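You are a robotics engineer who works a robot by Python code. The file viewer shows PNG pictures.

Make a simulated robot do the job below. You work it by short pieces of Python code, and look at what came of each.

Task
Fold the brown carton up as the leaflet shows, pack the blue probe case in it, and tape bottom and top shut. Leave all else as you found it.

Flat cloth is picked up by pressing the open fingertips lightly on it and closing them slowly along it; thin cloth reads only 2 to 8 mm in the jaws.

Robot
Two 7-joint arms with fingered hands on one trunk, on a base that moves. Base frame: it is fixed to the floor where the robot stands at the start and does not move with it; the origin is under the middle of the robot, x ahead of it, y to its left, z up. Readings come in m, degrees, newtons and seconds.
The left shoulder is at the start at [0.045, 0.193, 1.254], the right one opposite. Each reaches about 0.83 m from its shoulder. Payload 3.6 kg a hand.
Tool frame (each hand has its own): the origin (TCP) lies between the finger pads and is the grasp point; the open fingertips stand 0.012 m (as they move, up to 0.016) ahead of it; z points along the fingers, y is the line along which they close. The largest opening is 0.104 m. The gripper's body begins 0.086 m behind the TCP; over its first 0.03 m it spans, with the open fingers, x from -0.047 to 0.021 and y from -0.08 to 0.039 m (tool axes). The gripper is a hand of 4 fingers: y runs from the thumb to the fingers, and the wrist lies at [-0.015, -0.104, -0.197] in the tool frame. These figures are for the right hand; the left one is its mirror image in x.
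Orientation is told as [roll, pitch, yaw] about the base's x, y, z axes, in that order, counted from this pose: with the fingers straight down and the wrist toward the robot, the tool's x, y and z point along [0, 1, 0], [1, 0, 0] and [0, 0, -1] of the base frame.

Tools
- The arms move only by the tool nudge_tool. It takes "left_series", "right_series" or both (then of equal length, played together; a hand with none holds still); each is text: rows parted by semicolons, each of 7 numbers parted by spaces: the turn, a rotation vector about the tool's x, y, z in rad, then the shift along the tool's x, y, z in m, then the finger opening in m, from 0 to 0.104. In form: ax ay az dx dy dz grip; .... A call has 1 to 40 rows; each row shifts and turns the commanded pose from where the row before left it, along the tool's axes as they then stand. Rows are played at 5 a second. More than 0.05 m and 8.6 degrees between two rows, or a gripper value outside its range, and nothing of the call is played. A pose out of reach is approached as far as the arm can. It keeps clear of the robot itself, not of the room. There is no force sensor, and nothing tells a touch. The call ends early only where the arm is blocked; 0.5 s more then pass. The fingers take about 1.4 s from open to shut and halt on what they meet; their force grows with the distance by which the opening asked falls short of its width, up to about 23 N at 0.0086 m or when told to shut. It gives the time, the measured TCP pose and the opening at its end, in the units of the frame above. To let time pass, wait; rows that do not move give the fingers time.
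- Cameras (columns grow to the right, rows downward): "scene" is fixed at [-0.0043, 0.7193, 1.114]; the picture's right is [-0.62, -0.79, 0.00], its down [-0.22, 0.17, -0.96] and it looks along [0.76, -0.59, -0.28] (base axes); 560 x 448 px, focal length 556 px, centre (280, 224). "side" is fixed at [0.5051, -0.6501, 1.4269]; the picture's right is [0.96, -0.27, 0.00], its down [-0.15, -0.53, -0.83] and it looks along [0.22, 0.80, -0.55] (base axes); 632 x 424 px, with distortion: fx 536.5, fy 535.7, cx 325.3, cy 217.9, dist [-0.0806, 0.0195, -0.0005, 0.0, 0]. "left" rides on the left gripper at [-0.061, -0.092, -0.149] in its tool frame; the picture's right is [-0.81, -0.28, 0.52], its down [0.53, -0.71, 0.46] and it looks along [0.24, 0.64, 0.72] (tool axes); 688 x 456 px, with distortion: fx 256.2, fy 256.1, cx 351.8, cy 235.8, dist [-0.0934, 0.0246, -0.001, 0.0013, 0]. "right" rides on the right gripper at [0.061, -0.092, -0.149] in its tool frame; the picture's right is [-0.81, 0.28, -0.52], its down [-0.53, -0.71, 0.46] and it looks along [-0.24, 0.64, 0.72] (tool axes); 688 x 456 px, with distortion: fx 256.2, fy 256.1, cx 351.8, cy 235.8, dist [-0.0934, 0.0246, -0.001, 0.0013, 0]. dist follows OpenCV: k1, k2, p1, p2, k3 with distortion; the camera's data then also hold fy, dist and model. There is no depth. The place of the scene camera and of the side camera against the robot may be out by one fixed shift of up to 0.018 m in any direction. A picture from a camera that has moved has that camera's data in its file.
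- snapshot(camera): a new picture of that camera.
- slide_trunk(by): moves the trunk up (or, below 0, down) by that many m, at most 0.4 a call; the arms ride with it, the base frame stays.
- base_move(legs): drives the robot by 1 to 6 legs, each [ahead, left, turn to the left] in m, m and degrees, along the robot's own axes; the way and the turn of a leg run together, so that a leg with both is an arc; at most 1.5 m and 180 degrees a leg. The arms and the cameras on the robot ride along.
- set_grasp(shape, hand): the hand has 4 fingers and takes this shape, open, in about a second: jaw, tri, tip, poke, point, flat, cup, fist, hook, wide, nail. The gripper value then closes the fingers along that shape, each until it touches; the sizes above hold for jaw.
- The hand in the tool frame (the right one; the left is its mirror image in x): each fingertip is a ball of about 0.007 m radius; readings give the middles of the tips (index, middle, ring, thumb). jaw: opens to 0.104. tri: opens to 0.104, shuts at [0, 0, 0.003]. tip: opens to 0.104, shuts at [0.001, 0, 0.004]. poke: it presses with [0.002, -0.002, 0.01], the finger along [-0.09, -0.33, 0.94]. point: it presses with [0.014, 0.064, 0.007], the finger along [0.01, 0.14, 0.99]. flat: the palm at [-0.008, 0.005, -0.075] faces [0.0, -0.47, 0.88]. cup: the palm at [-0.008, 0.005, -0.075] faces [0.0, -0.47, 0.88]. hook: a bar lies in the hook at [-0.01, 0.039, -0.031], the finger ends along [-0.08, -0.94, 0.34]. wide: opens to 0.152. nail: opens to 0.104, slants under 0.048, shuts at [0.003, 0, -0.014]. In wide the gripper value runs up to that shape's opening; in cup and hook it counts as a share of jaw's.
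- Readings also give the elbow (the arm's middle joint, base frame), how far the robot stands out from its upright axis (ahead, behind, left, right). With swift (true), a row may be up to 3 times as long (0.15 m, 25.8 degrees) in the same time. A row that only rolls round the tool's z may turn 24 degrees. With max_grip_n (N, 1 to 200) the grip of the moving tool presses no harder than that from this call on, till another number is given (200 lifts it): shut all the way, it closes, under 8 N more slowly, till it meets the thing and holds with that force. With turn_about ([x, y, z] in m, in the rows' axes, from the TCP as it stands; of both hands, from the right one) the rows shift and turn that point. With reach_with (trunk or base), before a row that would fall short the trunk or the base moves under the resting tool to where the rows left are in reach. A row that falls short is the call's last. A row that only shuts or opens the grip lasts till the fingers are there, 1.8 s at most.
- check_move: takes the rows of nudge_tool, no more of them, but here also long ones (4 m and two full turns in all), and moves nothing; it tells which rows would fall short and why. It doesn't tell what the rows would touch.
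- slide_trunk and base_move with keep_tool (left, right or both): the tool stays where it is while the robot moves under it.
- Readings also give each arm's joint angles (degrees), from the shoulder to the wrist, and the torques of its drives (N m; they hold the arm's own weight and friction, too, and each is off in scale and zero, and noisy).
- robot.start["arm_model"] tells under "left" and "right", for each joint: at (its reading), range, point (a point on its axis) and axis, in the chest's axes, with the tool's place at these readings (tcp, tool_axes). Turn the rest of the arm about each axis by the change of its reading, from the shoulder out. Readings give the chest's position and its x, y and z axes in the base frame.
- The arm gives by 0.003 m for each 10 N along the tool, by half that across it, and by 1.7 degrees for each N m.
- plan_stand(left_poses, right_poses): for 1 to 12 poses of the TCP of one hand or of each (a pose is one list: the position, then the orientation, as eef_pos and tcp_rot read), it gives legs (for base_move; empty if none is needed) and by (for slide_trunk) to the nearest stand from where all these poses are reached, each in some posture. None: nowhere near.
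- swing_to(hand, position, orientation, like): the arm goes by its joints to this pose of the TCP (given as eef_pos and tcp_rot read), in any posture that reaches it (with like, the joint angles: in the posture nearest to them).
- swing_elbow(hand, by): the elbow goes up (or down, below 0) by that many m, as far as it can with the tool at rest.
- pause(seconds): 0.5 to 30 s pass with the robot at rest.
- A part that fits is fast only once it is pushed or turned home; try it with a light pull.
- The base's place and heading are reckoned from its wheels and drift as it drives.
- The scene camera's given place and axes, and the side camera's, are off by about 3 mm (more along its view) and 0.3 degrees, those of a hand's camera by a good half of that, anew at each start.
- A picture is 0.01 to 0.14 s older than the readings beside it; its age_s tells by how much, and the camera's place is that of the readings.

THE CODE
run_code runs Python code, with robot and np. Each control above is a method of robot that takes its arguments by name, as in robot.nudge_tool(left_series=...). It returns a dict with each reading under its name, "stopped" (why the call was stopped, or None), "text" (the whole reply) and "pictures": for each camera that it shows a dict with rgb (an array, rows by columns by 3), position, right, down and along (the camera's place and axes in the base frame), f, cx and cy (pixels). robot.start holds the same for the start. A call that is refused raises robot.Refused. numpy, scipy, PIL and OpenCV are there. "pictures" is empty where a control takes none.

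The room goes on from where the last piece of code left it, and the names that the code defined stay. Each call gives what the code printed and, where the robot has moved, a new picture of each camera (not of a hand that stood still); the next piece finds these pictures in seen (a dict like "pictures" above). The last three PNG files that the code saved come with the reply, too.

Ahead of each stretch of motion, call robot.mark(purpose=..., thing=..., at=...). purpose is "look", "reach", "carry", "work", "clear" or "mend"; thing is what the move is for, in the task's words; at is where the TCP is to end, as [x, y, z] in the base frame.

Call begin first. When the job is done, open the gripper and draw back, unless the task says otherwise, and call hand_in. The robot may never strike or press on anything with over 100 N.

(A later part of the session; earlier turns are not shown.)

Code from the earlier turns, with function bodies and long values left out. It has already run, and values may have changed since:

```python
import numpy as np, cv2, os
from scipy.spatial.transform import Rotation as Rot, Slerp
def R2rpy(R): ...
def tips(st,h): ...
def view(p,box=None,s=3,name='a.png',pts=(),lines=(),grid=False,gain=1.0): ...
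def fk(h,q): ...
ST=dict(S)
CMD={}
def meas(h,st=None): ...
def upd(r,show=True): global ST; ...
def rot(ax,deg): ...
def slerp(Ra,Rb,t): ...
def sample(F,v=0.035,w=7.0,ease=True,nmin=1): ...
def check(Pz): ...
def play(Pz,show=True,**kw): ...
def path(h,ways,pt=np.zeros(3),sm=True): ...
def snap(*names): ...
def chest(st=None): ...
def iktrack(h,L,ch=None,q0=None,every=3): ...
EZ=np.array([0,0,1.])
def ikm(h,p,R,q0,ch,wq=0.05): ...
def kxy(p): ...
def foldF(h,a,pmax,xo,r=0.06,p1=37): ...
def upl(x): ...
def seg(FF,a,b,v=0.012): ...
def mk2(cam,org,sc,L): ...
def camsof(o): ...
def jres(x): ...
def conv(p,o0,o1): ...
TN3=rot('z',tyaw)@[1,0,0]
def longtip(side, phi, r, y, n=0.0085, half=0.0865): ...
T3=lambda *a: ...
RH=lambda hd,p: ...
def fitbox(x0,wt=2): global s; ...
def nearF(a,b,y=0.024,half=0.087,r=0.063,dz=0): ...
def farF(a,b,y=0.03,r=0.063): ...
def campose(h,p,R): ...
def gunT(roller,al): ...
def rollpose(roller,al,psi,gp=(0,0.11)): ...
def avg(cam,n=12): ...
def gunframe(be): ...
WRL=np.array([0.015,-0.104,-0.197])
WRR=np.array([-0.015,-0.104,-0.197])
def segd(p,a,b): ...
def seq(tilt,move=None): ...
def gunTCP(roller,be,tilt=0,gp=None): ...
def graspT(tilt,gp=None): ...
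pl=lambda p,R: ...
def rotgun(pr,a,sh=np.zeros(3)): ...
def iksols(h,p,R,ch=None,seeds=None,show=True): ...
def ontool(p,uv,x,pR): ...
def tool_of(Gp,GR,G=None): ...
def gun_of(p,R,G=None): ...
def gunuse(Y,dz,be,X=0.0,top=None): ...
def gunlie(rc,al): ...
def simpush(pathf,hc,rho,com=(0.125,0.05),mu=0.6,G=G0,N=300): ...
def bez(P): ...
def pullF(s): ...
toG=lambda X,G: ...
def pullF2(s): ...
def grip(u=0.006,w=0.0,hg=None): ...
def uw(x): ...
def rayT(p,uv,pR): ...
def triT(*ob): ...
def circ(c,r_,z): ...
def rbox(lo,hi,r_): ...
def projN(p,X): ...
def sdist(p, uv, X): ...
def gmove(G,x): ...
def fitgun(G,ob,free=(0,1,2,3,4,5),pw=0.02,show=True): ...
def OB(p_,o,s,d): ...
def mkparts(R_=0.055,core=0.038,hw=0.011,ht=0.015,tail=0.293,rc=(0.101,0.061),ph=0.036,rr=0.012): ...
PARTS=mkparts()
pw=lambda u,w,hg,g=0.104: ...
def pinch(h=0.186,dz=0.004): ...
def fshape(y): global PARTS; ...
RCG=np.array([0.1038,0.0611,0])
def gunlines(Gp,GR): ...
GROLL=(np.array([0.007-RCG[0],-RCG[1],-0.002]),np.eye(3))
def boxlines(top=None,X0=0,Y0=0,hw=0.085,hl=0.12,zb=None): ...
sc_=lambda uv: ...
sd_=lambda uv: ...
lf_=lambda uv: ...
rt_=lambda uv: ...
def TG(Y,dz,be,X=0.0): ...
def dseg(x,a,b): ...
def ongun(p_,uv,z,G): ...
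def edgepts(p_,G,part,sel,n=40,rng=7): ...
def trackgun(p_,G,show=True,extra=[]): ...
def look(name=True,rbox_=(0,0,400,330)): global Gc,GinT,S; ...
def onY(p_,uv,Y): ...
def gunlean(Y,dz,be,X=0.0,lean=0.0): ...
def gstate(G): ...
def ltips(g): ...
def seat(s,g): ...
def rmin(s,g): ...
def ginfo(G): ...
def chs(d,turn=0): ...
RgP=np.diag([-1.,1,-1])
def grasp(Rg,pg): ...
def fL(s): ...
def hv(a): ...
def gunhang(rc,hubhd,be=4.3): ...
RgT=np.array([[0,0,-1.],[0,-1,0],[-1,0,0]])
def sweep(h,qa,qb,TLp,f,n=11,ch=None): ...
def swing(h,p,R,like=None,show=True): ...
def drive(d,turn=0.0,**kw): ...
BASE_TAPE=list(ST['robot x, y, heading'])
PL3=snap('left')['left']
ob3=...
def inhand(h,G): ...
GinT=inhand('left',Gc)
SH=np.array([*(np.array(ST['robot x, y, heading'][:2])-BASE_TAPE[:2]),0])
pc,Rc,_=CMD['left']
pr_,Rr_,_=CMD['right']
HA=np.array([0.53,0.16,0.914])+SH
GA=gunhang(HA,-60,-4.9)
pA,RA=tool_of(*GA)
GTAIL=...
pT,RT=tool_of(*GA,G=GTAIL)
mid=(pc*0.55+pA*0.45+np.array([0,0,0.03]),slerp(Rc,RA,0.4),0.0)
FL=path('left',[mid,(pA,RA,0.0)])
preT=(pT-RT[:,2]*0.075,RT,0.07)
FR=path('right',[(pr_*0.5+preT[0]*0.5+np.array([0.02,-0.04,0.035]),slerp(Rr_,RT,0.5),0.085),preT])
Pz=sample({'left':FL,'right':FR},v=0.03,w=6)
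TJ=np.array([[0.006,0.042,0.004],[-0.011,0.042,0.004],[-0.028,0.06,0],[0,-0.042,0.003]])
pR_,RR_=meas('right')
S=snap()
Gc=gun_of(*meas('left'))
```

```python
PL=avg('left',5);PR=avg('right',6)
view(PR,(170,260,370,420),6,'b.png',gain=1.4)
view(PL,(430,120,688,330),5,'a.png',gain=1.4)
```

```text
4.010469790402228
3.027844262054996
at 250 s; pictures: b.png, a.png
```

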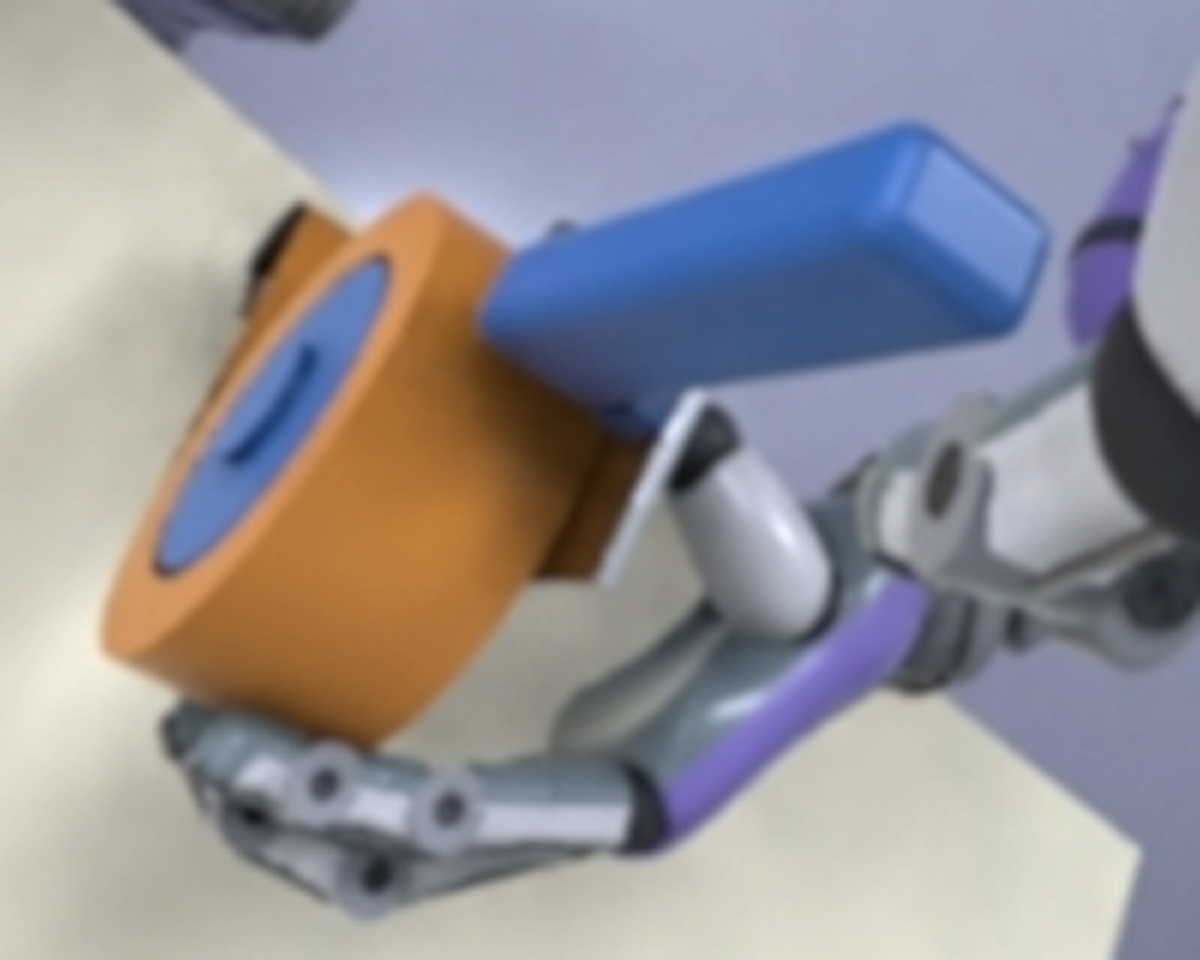

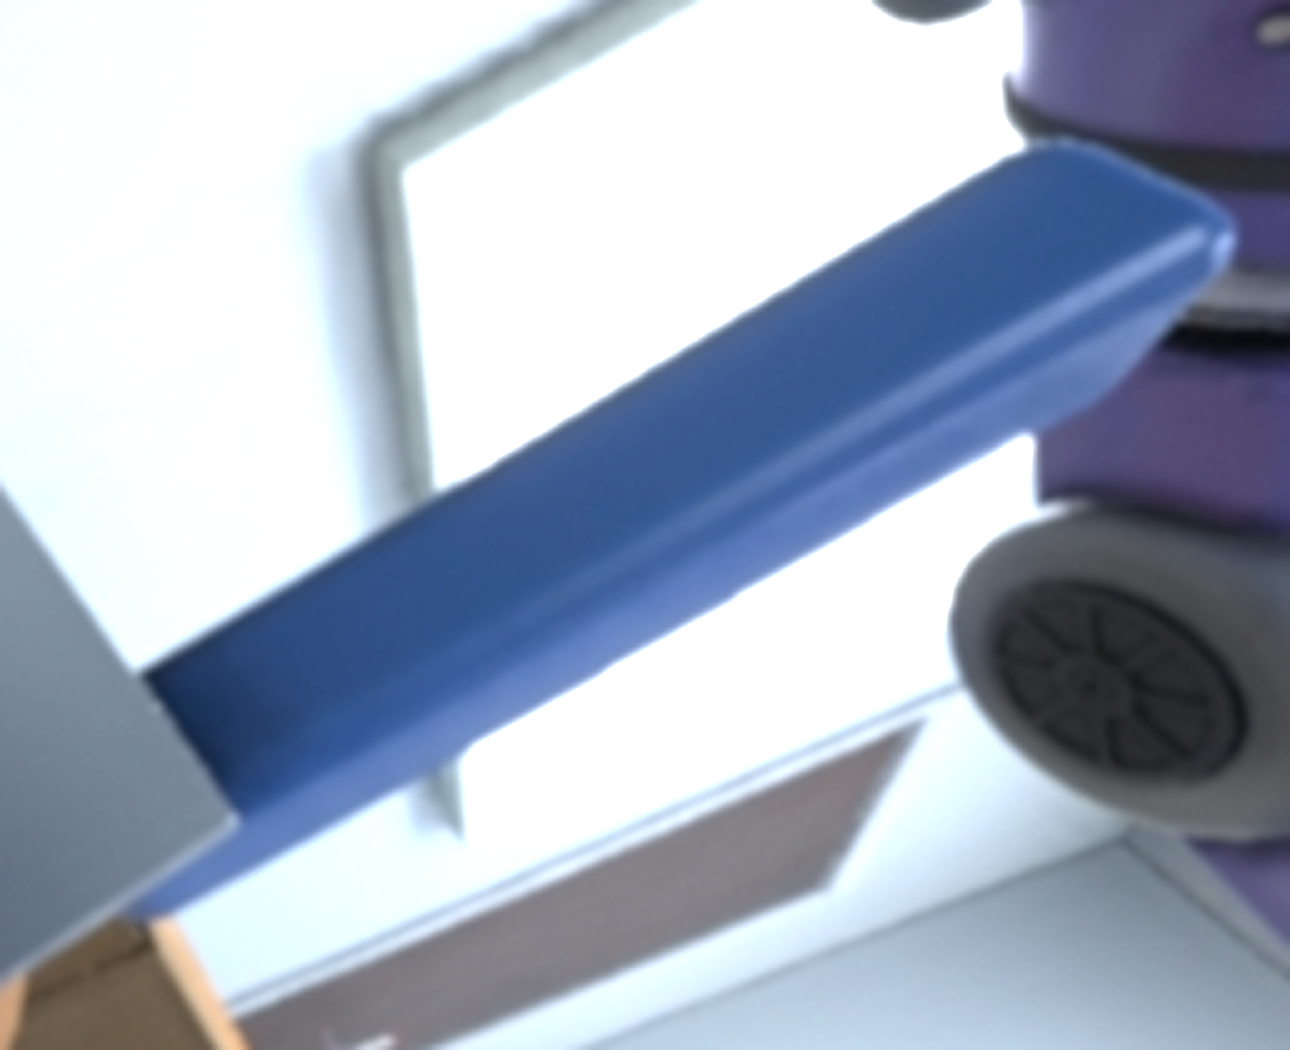

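```python
ob4=OB(PR,(170,260),6,{'handle':[(530,250),(700,193),(880,128),(985,175),(1035,290),(980,338),(800,372)],
   'roll':[(425,192),(104,640),(170,460),(300,280),(470,222),(150,680),(440,690),(510,605)],(0.1786,0.0751,0.028):(603,585),(0.1797,0.0201,0.028):(697,395)})
ob4+=OB(PL,(430,120),5,{'handle':[(150,665),(350,545),(650,372),(1000,165),(1150,172),(1170,325),(1000,447),(650,645),(200,897)],(0.1797,0.0201,0.0295):(238,822)})
ob4+=OB(PL,(0,0),2,{(0.1786,0.0751,0.0295):(850,419),(0.0033,-0.0058,0.0295):(470,898)})
Gc=fitgun(Gc,ob4,pw=0.05)
GinT=inhand('left',Gc);print(np.degrees(Rot.from_matrix(GinT[1]@RgP.T).as_rotvec()))
GTAIL=grasp(rot('y',15)@RgT,(0.264,0.036,0.0))
pT,RT=tool_of(*Gc,G=GTAIL);print(pT,R2rpy(RT),Gc[0])
print(Gc[1]@np.array([0.118-0.264,0.048-0.036,0.008]))
view(PR,(170,260,370,420),6,'b.png',gain=1.4,lines=gunlines(*Gc))
```

```text
dx [-1.5 -5.1 -0.9 -1.9  0.  -0.9] res [ -0.4  -0.3   0.5  -1.8   0.4   1.1   1.3  -0.8  -0.1  -0.    0.5  -1.2   1.5   0.1  -0.    1.   -1.2   6.4 -12.5  -0.3   0.3  -0.2   0.1   0.2   0.1   0.
   0.8   1.9  -1.1  -1.2  -1.4  -0.1   0.3  -0.1]
roll in hand [ 7.3 -3.9  9. ]
[-3.4597  0.5749  0.1541]
[0.4305 0.3433 1.0743] [ -15.2189   -3.9574 -151.6312] [0.3824 0.3184 0.8134]
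[-0.0024  0.0084 -0.1464]
at 250 s; pictures: b.png
```

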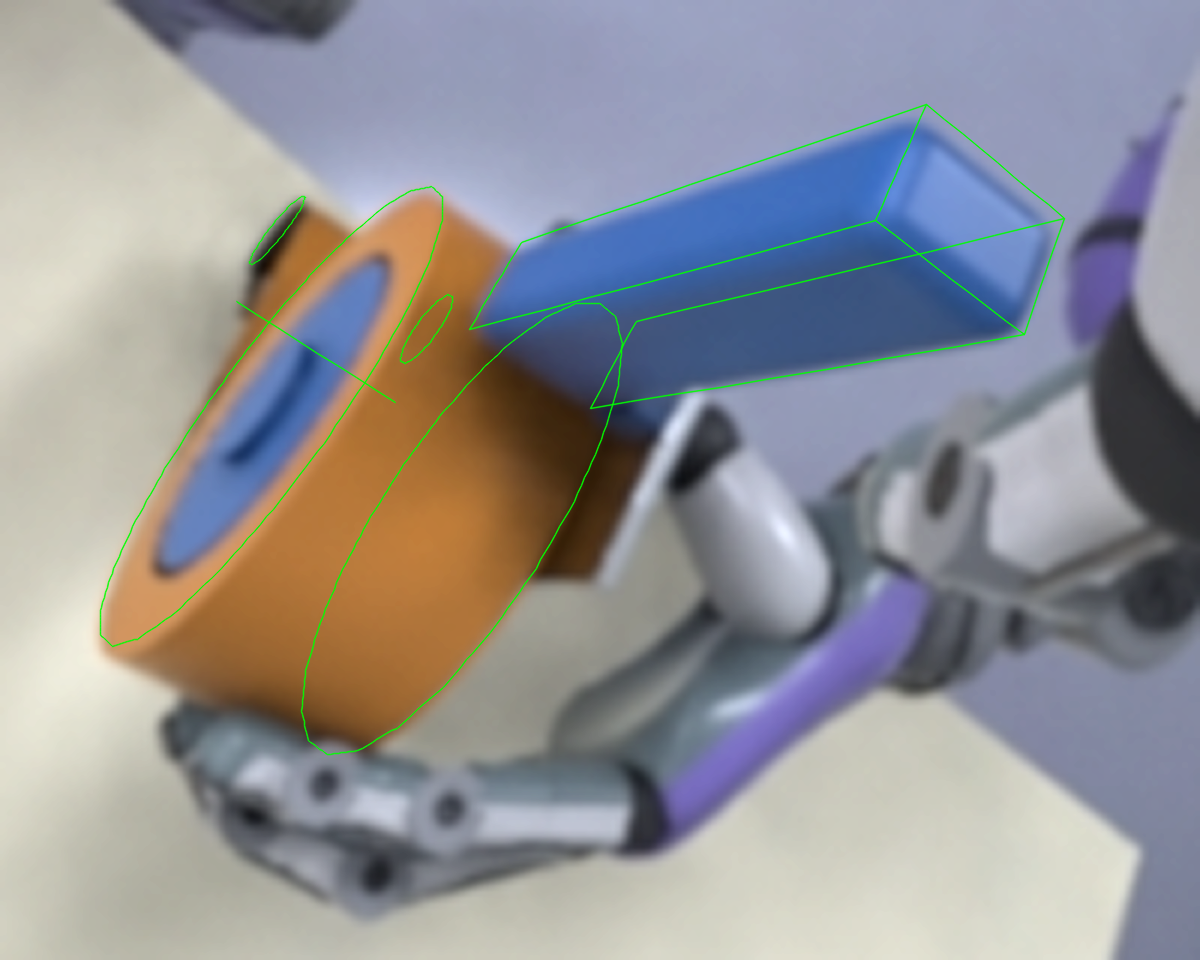

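```python
robot.mark(purpose='mend',thing='tape gun',at=[float(x) for x in pT])
Pz=sample({'right':path('right',[(pT-RT[:,2]*0.035,RT,0.06),(pT,RT,0.04)])},v=0.025)
r=play(Pz)
S=snap()
print(np.round([toG(t,Gc) for t in tips(ST,'right')],4))
view(S['right'],(200,160,440,400),5,'b.png',gain=1.4,lines=gunlines(*Gc),pts=tips(ST,'right'))
view(S['left'],(520,100,688,260),6,'a.png',gain=1.4,lines=gunlines(*Gc),pts=tips(ST,'right'))
```

```text
t 250.9
left [0.4427 0.3606 0.9197] [-90.6   4.1  24.9] err mm [-0.9 -0.  -0.5] deg [0.3 0.1 0.2] gap 0.1041 q [19.2, 40.6, -23.2, 88.7, 140.9, -46.8, -16.1]
right [0.4308 0.3422 1.072 ] [ -14.9   -3.8 -151.8] err mm [ 0.3 -1.1 -2.3] deg [-0.2 -0.3 -0.1] gap 0.042 q [103.1, 5.5, -79.6, 72.7, -55.3, 95.6, 73.1]
[[ 0.2554  0.0077 -0.0075]
 [ 0.2598  0.0084  0.0086]
 [ 0.3215  0.0431  0.0093]
 [ 0.2585  0.0646  0.0002]]
at 251 s; pictures: scene, right, side, b.png, a.png
```

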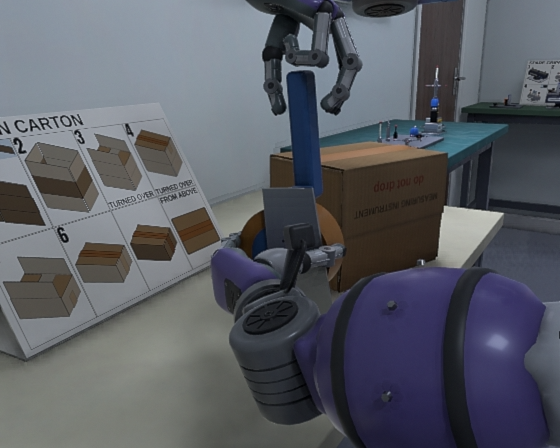

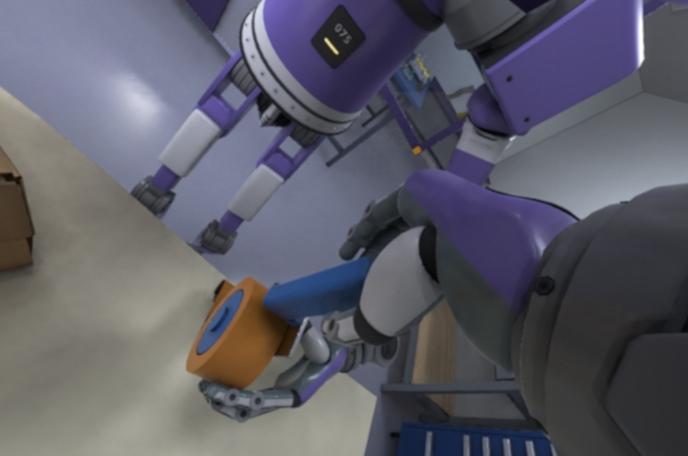

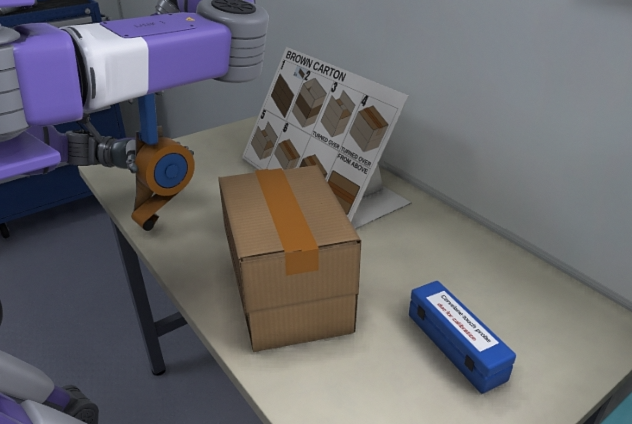

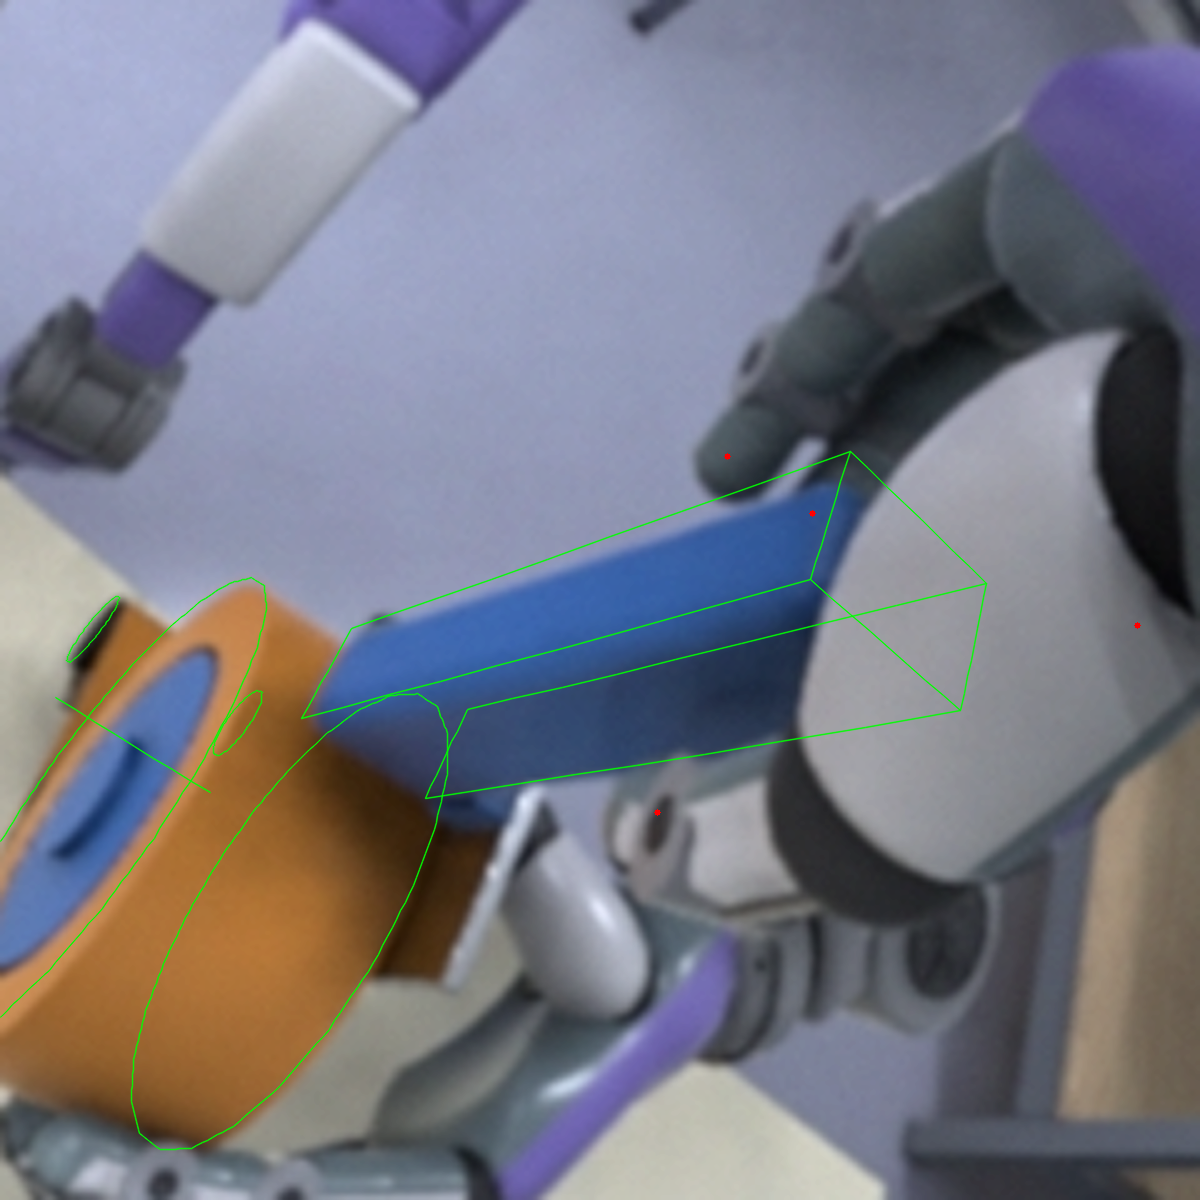

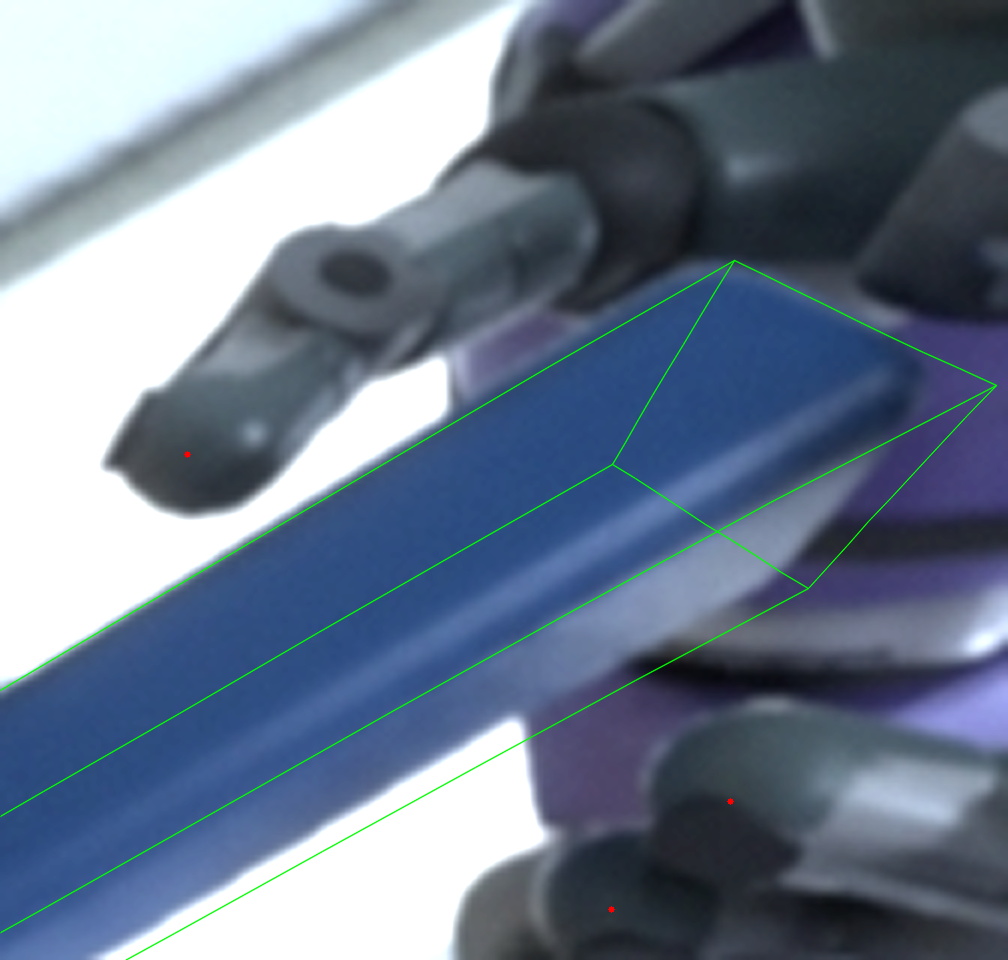

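```python
pT2=pT+Gc[1]@np.array([0,0.0015,0.0])
robot.mark(purpose='mend',thing='tape gun',at=[float(x) for x in pT2])
r=play({'right':[(pT2,RT,0.0),(pT2,RT,0.0),(pT2,RT,0.0)]})
S=snap()
print(np.round([toG(t,Gc) for t in tips(ST,'right')],4))
print(ST['right_joint torques'],ST['left_joint torques'])
view(S['scene'],(220,0,400,280),4,'b.png',gain=1.4)
```

```text
t 252.1
left [0.4427 0.3606 0.9194] [-90.7   4.2  24.9] err mm [-0.9 -0.  -0.8] deg [0.2 0.2 0.2] gap 0.1041 q [19.2, 40.5, -23.2, 88.7, 140.9, -46.8, -16.1]
right [0.4323 0.3445 1.0724] [ -14.9   -3.8 -151.8] err mm [ 0.5  0.5 -1.8] deg [-0.2 -0.3 -0.1] gap 0.0172 q [103.2, 5.3, -79.6, 72.1, -55.3, 95.8, 72.7]
[[ 0.2553  0.0227 -0.0074]
 [ 0.2605  0.0222  0.0103]
 [ 0.3221  0.0454  0.0106]
 [ 0.2592  0.0578  0.0014]]
[17.41, -1.27, 3.87, 1.5, 0.71, 0.0, 0.08] [8.55, 6.7, 6.01, 6.07, 1.54, -0.7, 0.23]
at 252 s; pictures: scene, right, side, b.png
```

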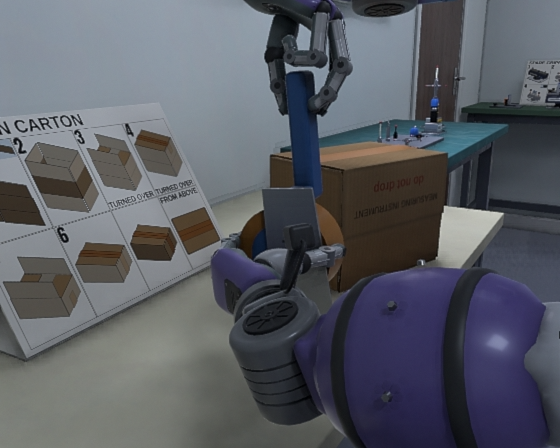

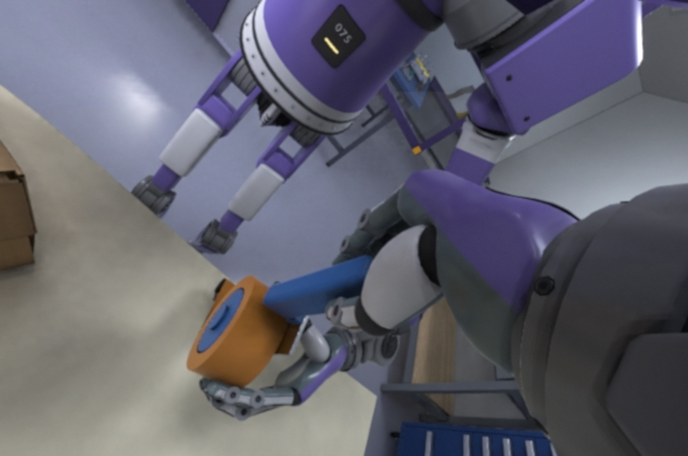

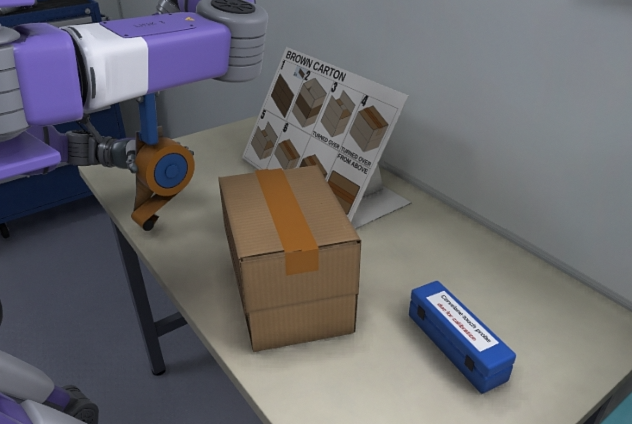

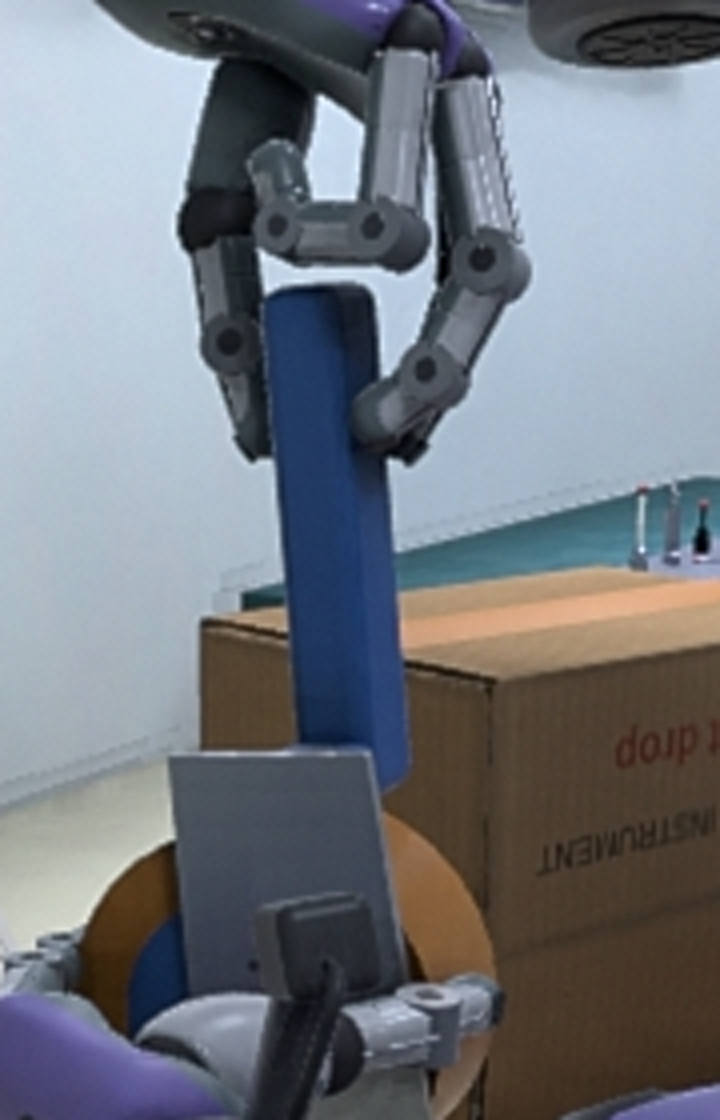

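```python
Gc=(Gc[0]+Gc[1]@np.array([0,0.002,0]),Gc[1])
GinR=inhand('right',Gc)
HLW=np.array([[-0.004,0.077,-0.009],[0.013,0.077,-0.009],[0.03,0.078,-0.012],[0.0015,-0.078,-0.009],[0,0.09,-0.04],[0.04,0.09,-0.04],[0,-0.085,-0.04],[0.047,0.03,-0.1],[-0.024,0,-0.1],[-0.075,-0.092,-0.149]])
GP=np.concatenate([PARTS[k][::3] for k in('handle','roll','roller')])
pL,RL,_=CMD['left'];qL=np.array(ST['left_joint angles']);qR=np.array(ST['right_joint angles'])
def trial(HB,fb,wd=0.09,back=0.09,verbose=False):
    GB=gunhang(np.array([*HB,0.914])+SH,fb+180,-4.5)
    pr,Rr=tool_of(*GB,G=GinR);qr,er,_=ikm('right',pr,Rr,qR,chest())
    pw=pL-RL[:,2]*wd;qw,e1,_=ikm('left',pw,RL,qL,chest())
    pb,Rb=tool_of(*GB,G=GROLL);pb2=pb-Rb[:,2]*back;qb,e2,_=ikm('left',pb2,Rb,np.array([10,45,-30,110,15,20,-75.]),chest())
    X=GB[0]+GP@GB[1].T;c,C=chest();dm=[];zm=[]
    for s in np.linspace(0,1,21):
        a,b,pts=fk('left',qw+(qb-qw)*s);T=C@a+c+HLW@(C@b).T;dm.append(np.linalg.norm(T[:,None]-X[None],axis=2).min());zm.append(T[:,2].min())
    print(HB,fb,'R',np.round(qr),round(er,1),'L',np.round(qw),np.round(qb),round(e1+e2,1),'clear %.3f (start %.3f)'%(min(dm),dm[0]),'zmin %.3f'%min(zm))
    return GB,qw,qb
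for HB,fb in [((0.53,0.17),40),((0.55,0.2),40),((0.56,0.17),30),((0.58,0.2),40),((0.58,0.17),35)]:
    trial(HB,fb,0.10,0.10)
```

```text
roll in hand [ 40.3 -24.4 153.3]
(0.53, 0.17) 40 R [ 148.    7. -133.  109.  -25.    7.  125.] 0.2 L [ 24.  44. -18.  73. 144. -64. -18.] [-23.  27. -20. 125.   5.  11. -93.] 0.1 clear 0.015 (start 0.076) zmin 0.699
(0.55, 0.2) 40 R [  85.   12.  -60.  100. -110.   73.  157.] 0.2 L [ 24.  44. -18.  73. 144. -64. -18.] [-18.  29. -19. 123.   6.   9. -89.] 0.1 clear 0.009 (start 0.045) zmin 0.709
(0.56, 0.17) 30 R [ 152.    5. -139.  109.  -12.    2.  122.] 0.2 L [ 24.  44. -18.  73. 144. -64. -18.] [-13.  41. -25. 122.   9.  13. -86.] 0.1 clear 0.008 (start 0.070) zmin 0.715
(0.58, 0.2) 40 R [  93.   17.  -69.   96. -101.   64.  154.] 0.1 L [ 24.  44. -18.  73. 144. -64. -18.] [-12.  27. -21. 121.   5.   5. -88.] 0.1 clear 0.008 (start 0.043) zmin 0.711
(0.58, 0.17) 35 R [  80.   16.  -53.  105. -114.   78.  158.] 0.2 L [ 24.  44. -18.  73. 144. -64. -18.] [-12.  31. -25. 122.   6.   7. -88.] 0.1 clear 0.012 (start 0.072) zmin 0.710
at 252 s; pictures: none, as the robot has not moved
```

```python
from scipy.optimize import minimize
def hpts(h,q,P_,ch=None):
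    c,C=ch or chest();a,b,pts=fk(h,q);return C@a+c+P_@(C@b).T,pts@C.T+c,(C@a+c,C@b)
def trial(HB,fb,wd=0.09,upz=0.1,back=0.09,dirw=np.zeros(3),q6s=40):
    GB=gunhang(np.array(HB)+SH,fb+180,-4.5)
    pr,Rr=tool_of(*GB,G=GinR);qr,er,_=ikm('right',pr,Rr,np.array([105,5,-80,80,-75,70,140.]),chest())
    pw=pL-RL[:,2]*wd+EZ*upz+dirw;qw,e1,_=ikm('left',pw,RL,qL,chest())
    pb,Rb=tool_of(*GB,G=GROLL);pb2=pb-Rb[:,2]*back;qb,e2,_=ikm('left',pb2,Rb,np.array([30,60,-45,110,20,q6s,-50.]),chest())
    X=GB[0]+GP@GB[1].T;dm=[];zm=[]
    for s in np.linspace(0,1,21):
        T,pts,(p,R)=hpts('left',qw+(qb-qw)*s,HLW);dm.append(np.linalg.norm(T[:,None]-X[None],axis=2).min());zm.append([T[:,2].min(),p[2]])
    print(HB,fb,'R',np.round(qr),round(er,1),'L',np.round(qw),np.round(qb),round(e1+e2,1),'clear %.3f@%d (start %.3f)'%(min(dm),np.argmin(dm),dm[0]),'zmin',np.round(np.min(zm,0),3))
    return GB,qw,qb
for HB,fb in [((0.53,0.17,1.02),30),((0.56,0.17,1.02),30),((0.56,0.2,1.02),25),((0.58,0.17,1.02),20),((0.58,0.12,1.02),20),((0.60,0.2,1.02),20)]:
    trial(HB,fb,0.10,0.1,0.11)
```

```text
(0.53, 0.17, 1.02) 30 R [ 158.   12. -124.  109.  -48.   19.  163.] 0.3 L [ 18.  53. -10.  92. 145. -55.  -4.] [-31.  46.  -8. 144.   2.   5. -75.] 6.1 clear 0.004@7 (start 0.075) zmin [0.815 0.837]
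(0.56, 0.17, 1.02) 30 R [ 152.   17. -119.  105.  -56.   26.  163.] 0.2 L [ 18.  53. -10.  92. 145. -55.  -4.] [  21.   72.  -67.  144.   98.   36. -161.] 1.3 clear 0.004@6 (start 0.070) zmin [0.863 0.901]
(0.56, 0.2, 1.02) 25 R [ 156.    8. -126.  100.  -46.   21.  163.] 0.3 L [ 18.  53. -10.  92. 145. -55.  -4.] [-21.  57.  -7. 139.   8.   7. -67.] 0.2 clear 0.008@10 (start 0.041) zmin [0.838 0.86 ]
(0.58, 0.17, 1.02) 20 R [ 162.   10. -132.  106.  -43.   16.  164.] 0.3 L [ 18.  53. -10.  92. 145. -55.  -4.] [-12.  60. -16. 139.   9.   7. -67.] 0.2 clear 0.002@10 (start 0.077) zmin [0.842 0.863]
(0.58, 0.12, 1.02) 20 R [ 168.   17. -136.  116.  -44.   14.  164.] 0.4 L [ 18.  53. -10.  92. 145. -55.  -4.] [-12.  53. -23. 143.   1.  -1. -69.] 0.2 clear 0.004@12 (start 0.114) zmin [0.827 0.846]
(0.6, 0.2, 1.02) 20 R [ 155.   10. -128.   97.  -47.   22.  163.] 0.3 L [ 18.  53. -10.  92. 145. -55.  -4.] [ -3.  63. -20. 134.  13.   8. -65.] 0.2 clear 0.003@6 (start 0.057) zmin [0.851 0.873]
at 252 s; pictures: none, as the robot has not moved
```

```python
for HB,fb,wd,upz in [((0.68,0.15,1.0),25,0.07,0.12),((0.68,0.15,1.0),35,0.07,0.12),((0.70,0.12,1.0),25,0.07,0.15),((0.66,0.20,1.0),25,0.09,0.15),((0.68,0.15,0.96),25,0.07,0.15),((0.68,0.15,1.04),20,0.07,0.15)]:
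    print(round(np.array(HB)@TN3,3),end=' ');trial(HB,fb,wd,upz,0.09)
```

```text
0.683 (0.68, 0.15, 1.0) 25 R [111.  31. -76.  95. -88.  61. 160.] 0.1 L [ 18.  55. -12. 100. 145. -48.  -1.] [ 20.  40. -41. 126.  -0. -12. -63.] 0.1 clear 0.026@10 (start 0.110) zmin [0.846 0.872]
0.683 (0.68, 0.15, 1.0) 35 R [109.  30. -73.  90. -80.  64. 145.] 0.0 L [ 18.  55. -12. 100. 145. -48.  -1.] [ 13.  26. -37. 128. -13. -21. -65.] 0.1 clear 0.020@8 (start 0.113) zmin [0.827 0.851]
0.689 (0.7, 0.12, 1.0) 25 R [110.  36. -75.  97. -85.  62. 156.] 0.1 L [ 17.  58.  -9. 104. 145. -46.   3.] [ 23.  34. -45. 125.  -3. -16. -64.] 0.1 clear 0.036@11 (start 0.150) zmin [0.852 0.88 ]
0.685 (0.66, 0.2, 1.0) 25 R [111.  21. -76.  87. -91.  61. 162.] 0.1 L [ 17.  57.  -7. 101. 145. -50.   3.] [ 19.  49. -36. 125.   6.  -4. -62.] 0.1 clear 0.017@12 (start 0.086) zmin [0.867 0.894]
0.683 (0.68, 0.15, 0.96) 25 R [104.  31. -74.  97. -94.  60. 160.] 0.1 L [ 17.  58.  -9. 104. 145. -46.   3.] [ 18.  38. -41. 119.  -0.  -5. -67.] 0.1 clear 0.023@13 (start 0.127) zmin [0.838 0.867]
0.683 (0.68, 0.15, 1.04) 20 R [116.  30. -76.  94. -88.  64. 167.] 0.2 L [ 17.  58.  -9. 104. 145. -46.   3.] [ 30.  50. -45. 131.   7. -11. -59.] 0.1 clear 0.028@13 (start 0.108) zmin [0.893 0.923]
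at 252 s; pictures: none, as the robot has not moved
```

```python
HB=np.array([0.68,0.15,1.0])+SH;GB=gunhang(HB,25+180,-4.5)
pb,Rb=tool_of(*GB,G=GROLL);pb2=pb-Rb[:,2]*0.08
pw=pL-RL[:,2]*0.055
uL=-WRL/np.linalg.norm(WRL)
def rollpath(Ra,Rb,u,sign):
    a=Ra@u;b=Rb@u;ax=np.cross(a,b);an=np.arctan2(np.linalg.norm(ax),a@b);ax/=np.linalg.norm(ax)
    M=Rot.from_rotvec(ax*an).as_matrix();rv=Rot.from_matrix((M@Ra).T@Rb).as_rotvec();ro=rv@u
    if ro*sign<0: ro+=sign*2*np.pi
    print('swing',np.degrees(an).round(),'roll',np.degrees(ro).round())
    return lambda s,s2=None:Rot.from_rotvec(ax*an*(s if s2 is None else s2)).as_matrix()@Ra@Rot.from_rotvec(u*ro*s).as_matrix()
for sign in(1,-1):
    fRo=rollpath(RL,Rb,uL,sign);print(sign,np.round(fRo(0.5)[:,1],2))
    if fRo(0.5)[2,1]>0: SG=sign
fRo=rollpath(RL,Rb,uL,SG)
wa=pw+RL@WRL;wb=pb2+Rb@WRL;print(wa,wb)
def ss(x,a,b): x=np.clip((x-a)/(b-a),0,1);return x*x*(3-2*x)
def fL(s):
    s1=np.clip(s/0.14,0,1);u=np.clip((s-0.12)/0.88,0,1)
    R=fRo(u);w=wa+(wb-wa)*u+EZ*0.05*np.sin(np.pi*u)+RL[:,2]*0.055*(1-s1)
    return (w-R@WRL,R,0.14)
pr0,Rr0,_=CMD['right'];prB,RrB=tool_of(*GB,G=GinR)
RCG0=np.array([RCG[0],RCG[1],0]);rcR=GinR[0]+GinR[1]@RCG0
H0=pr0+Rr0@rcR
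def fR(s):
    u=np.clip(s/0.9,0,1)
    a,b,c_,d=H0,H0+RL[:,2]*0.09+EZ*0.02,HB+np.array([-0.03,-0.05,0]),HB
    H=(1-u)**3*a+3*u*(1-u)**2*b+3*u*u*(1-u)*c_+u**3*d
    R=slerp(Rr0,RrB,np.clip((s-0.1)/0.8,0,1));return (H-R@rcR,R,0.0)
Pz=sample({'left':fL,'right':fR},v=0.02,w=8)
iktrack('left',Pz['left'],every=4);iktrack('right',Pz['right'],every=6)
for (a,Ra,_),(b,Rb_,_) in list(zip(Pz['left'],Pz['right']))[::2]:
    G=gun_of(b,Rb_,GinR);X=G[0]+GP@G[1].T;T=a+HLW@Ra.T
    print(np.round(a,3),'clr',np.linalg.norm(T[:,None]-X[None],axis=2).min().round(3),'zmin',T[:,2].min().round(3),'gun ymin',X[:,1].min().round(3),'z',X[:,2].min().round(3),'n',(X@TN3).max().round(3))
```

```text
swing 36.0 roll 187.0
1 [ 0.48 -0.13  0.87]
swing 36.0 roll -173.0
-1 [ 0.4  -0.19 -0.9 ]
swing 36.0 roll 187.0
[0.2431 0.5456 0.9085] [0.3035 0.3214 1.0161]
left 0 [ 20.  41. -23.  87. 142. -49. -16.] err 0.0 elbow [0.01 0.4  1.01] wrist [0.26 0.5  0.91]
left 4 [ 17.  41. -15.  89. 141. -49. -28.] err 0.0 elbow [0.   0.4  1.01] wrist [0.25 0.53 0.93]
left 8 [ 13.  36.  -8. 102. 132. -40. -48.] err 0.0 elbow [-0.01  0.37  1.  ] wrist [0.26 0.49 0.97]
left 12 [ 11.  31.  -5. 112. 120. -35. -68.] err 0.0 elbow [-0.    0.35  0.98] wrist [0.27 0.45 1.  ]
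left 16 [ 10.  27.  -7. 119. 107. -32. -88.] err 0.0 elbow [0.01 0.33 0.97] wrist [0.28 0.42 1.02]
left 20 [  10.   25.  -11.  123.   93.  -28. -109.] err 0.0 elbow [0.01 0.32 0.97] wrist [0.29 0.38 1.02]
left 24 [  10.   24.  -18.  125.   72.  -25. -124.] err 0.0 elbow [0.02 0.31 0.96] wrist [0.3  0.34 1.02]
left 27 [   9.   21.  -21.  125.   57.  -25. -132.] err 0.0 elbow [0.02 0.29 0.96] wrist [0.3  0.32 1.02]
right 0 [103.   7. -79.  74. -55.  96.  73.] err 0.0 elbow [0.58 0.07 1.23] wrist [0.56 0.36 1.26]
right 6 [104.  22. -77.  88. -54.  86.  89.] err 0.0 elbow [ 0.61 -0.    1.23] wrist [0.6  0.28 1.29]
right 12 [107.  31. -76.  94. -58.  74. 108.] err 0.0 elbow [ 0.63 -0.05  1.25] wrist [0.62 0.23 1.32]
right 18 [112.  34. -79.  95. -67.  63. 130.] err 0.0 elbow [ 0.63 -0.07  1.27] wrist [0.62 0.22 1.34]
right 24 [118.  32. -86.  95. -82.  55. 159.] err 0.0 elbow [ 0.62 -0.05  1.3 ] wrist [0.61 0.23 1.35]
right 27 [118.  32. -86.  95. -82.  55. 159.] err 0.0 elbow [ 0.62 -0.05  1.3 ] wrist [0.61 0.23 1.35]
[0.44  0.369 0.92 ] clr 0.024 zmin 0.869 gun ymin 0.285 z 0.805 n 0.602
[0.424 0.404 0.92 ] clr 0.077 zmin 0.87 gun ymin 0.266 z 0.814 n 0.606
[0.432 0.401 0.939] clr 0.077 zmin 0.91 gun ymin 0.265 z 0.822 n 0.614
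[0.443 0.392 0.956] clr 0.072 zmin 0.927 gun ymin 0.267 z 0.831 n 0.625
[0.454 0.383 0.972] clr 0.069 zmin 0.93 gun ymin 0.274 z 0.84 n 0.637
[0.464 0.375 0.986] clr 0.068 zmin 0.933 gun ymin 0.266 z 0.849 n 0.649
[0.473 0.366 0.997] clr 0.061 zmin 0.937 gun ymin 0.26 z 0.858 n 0.661
[0.482 0.358 1.005] clr 0.042 zmin 0.942 gun ymin 0.258 z 0.867 n 0.672
[0.491 0.351 1.01 ] clr 0.031 zmin 0.948 gun ymin 0.258 z 0.875 n 0.682
[0.498 0.343 1.011] clr 0.029 zmin 0.956 gun ymin 0.261 z 0.881 n 0.692
[0.506 0.335 1.01 ] clr 0.043 zmin 0.953 gun ymin 0.267 z 0.886 n 0.699
[0.512 0.328 1.006] clr 0.057 zmin 0.939 gun ymin 0.276 z 0.889 n 0.706
[0.519 0.321 1.001] clr 0.066 zmin 0.93 gun ymin 0.285 z 0.89 n 0.71
[0.524 0.314 0.995] clr 0.067 zmin 0.926 gun ymin 0.285 z 0.89 n 0.71
at 252 s; pictures: none, as the robot has not moved
```

```python
robot.mark(purpose='mend',thing='tape gun',at=[float(x) for x in pL])
r=play({'left':[(pL,RL,0.14)]})
S=snap()
print(ST['right_joint torques'],ST['left_joint torques'])
view(S['right'],(160,160,440,440),4,'b.png',gain=1.4,lines=gunlines(*gun_of(*meas('right'),G=GinR)),pts=tips(ST,'right'))
view(S['scene'],(200,0,400,300),3,'a.png',gain=1.4)
```

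```text
t 253.6
left [0.4428 0.3607 0.9195] [-90.7   4.2  24.9] err mm [-0.8  0.1 -0.7] deg [0.2 0.2 0.2] gap 0.1404 q [19.3, 40.5, -23.2, 88.6, 140.9, -46.9, -16.1]
right [0.4311 0.3437 1.0712] [ -14.9   -3.8 -151.8] err mm [-0.7 -0.3 -3. ] deg [-0.2 -0.3 -0.1] gap 0.0145 q [103.0, 5.3, -79.7, 72.0, -55.4, 95.8, 72.6]
[18.98, -1.49, 4.51, 1.09, 1.52, -0.09, 0.03] [6.72, 7.06, 5.31, 4.77, 0.69, -0.23, -0.02]
at 254 s; pictures: scene, right, left, side, b.png, a.png
```

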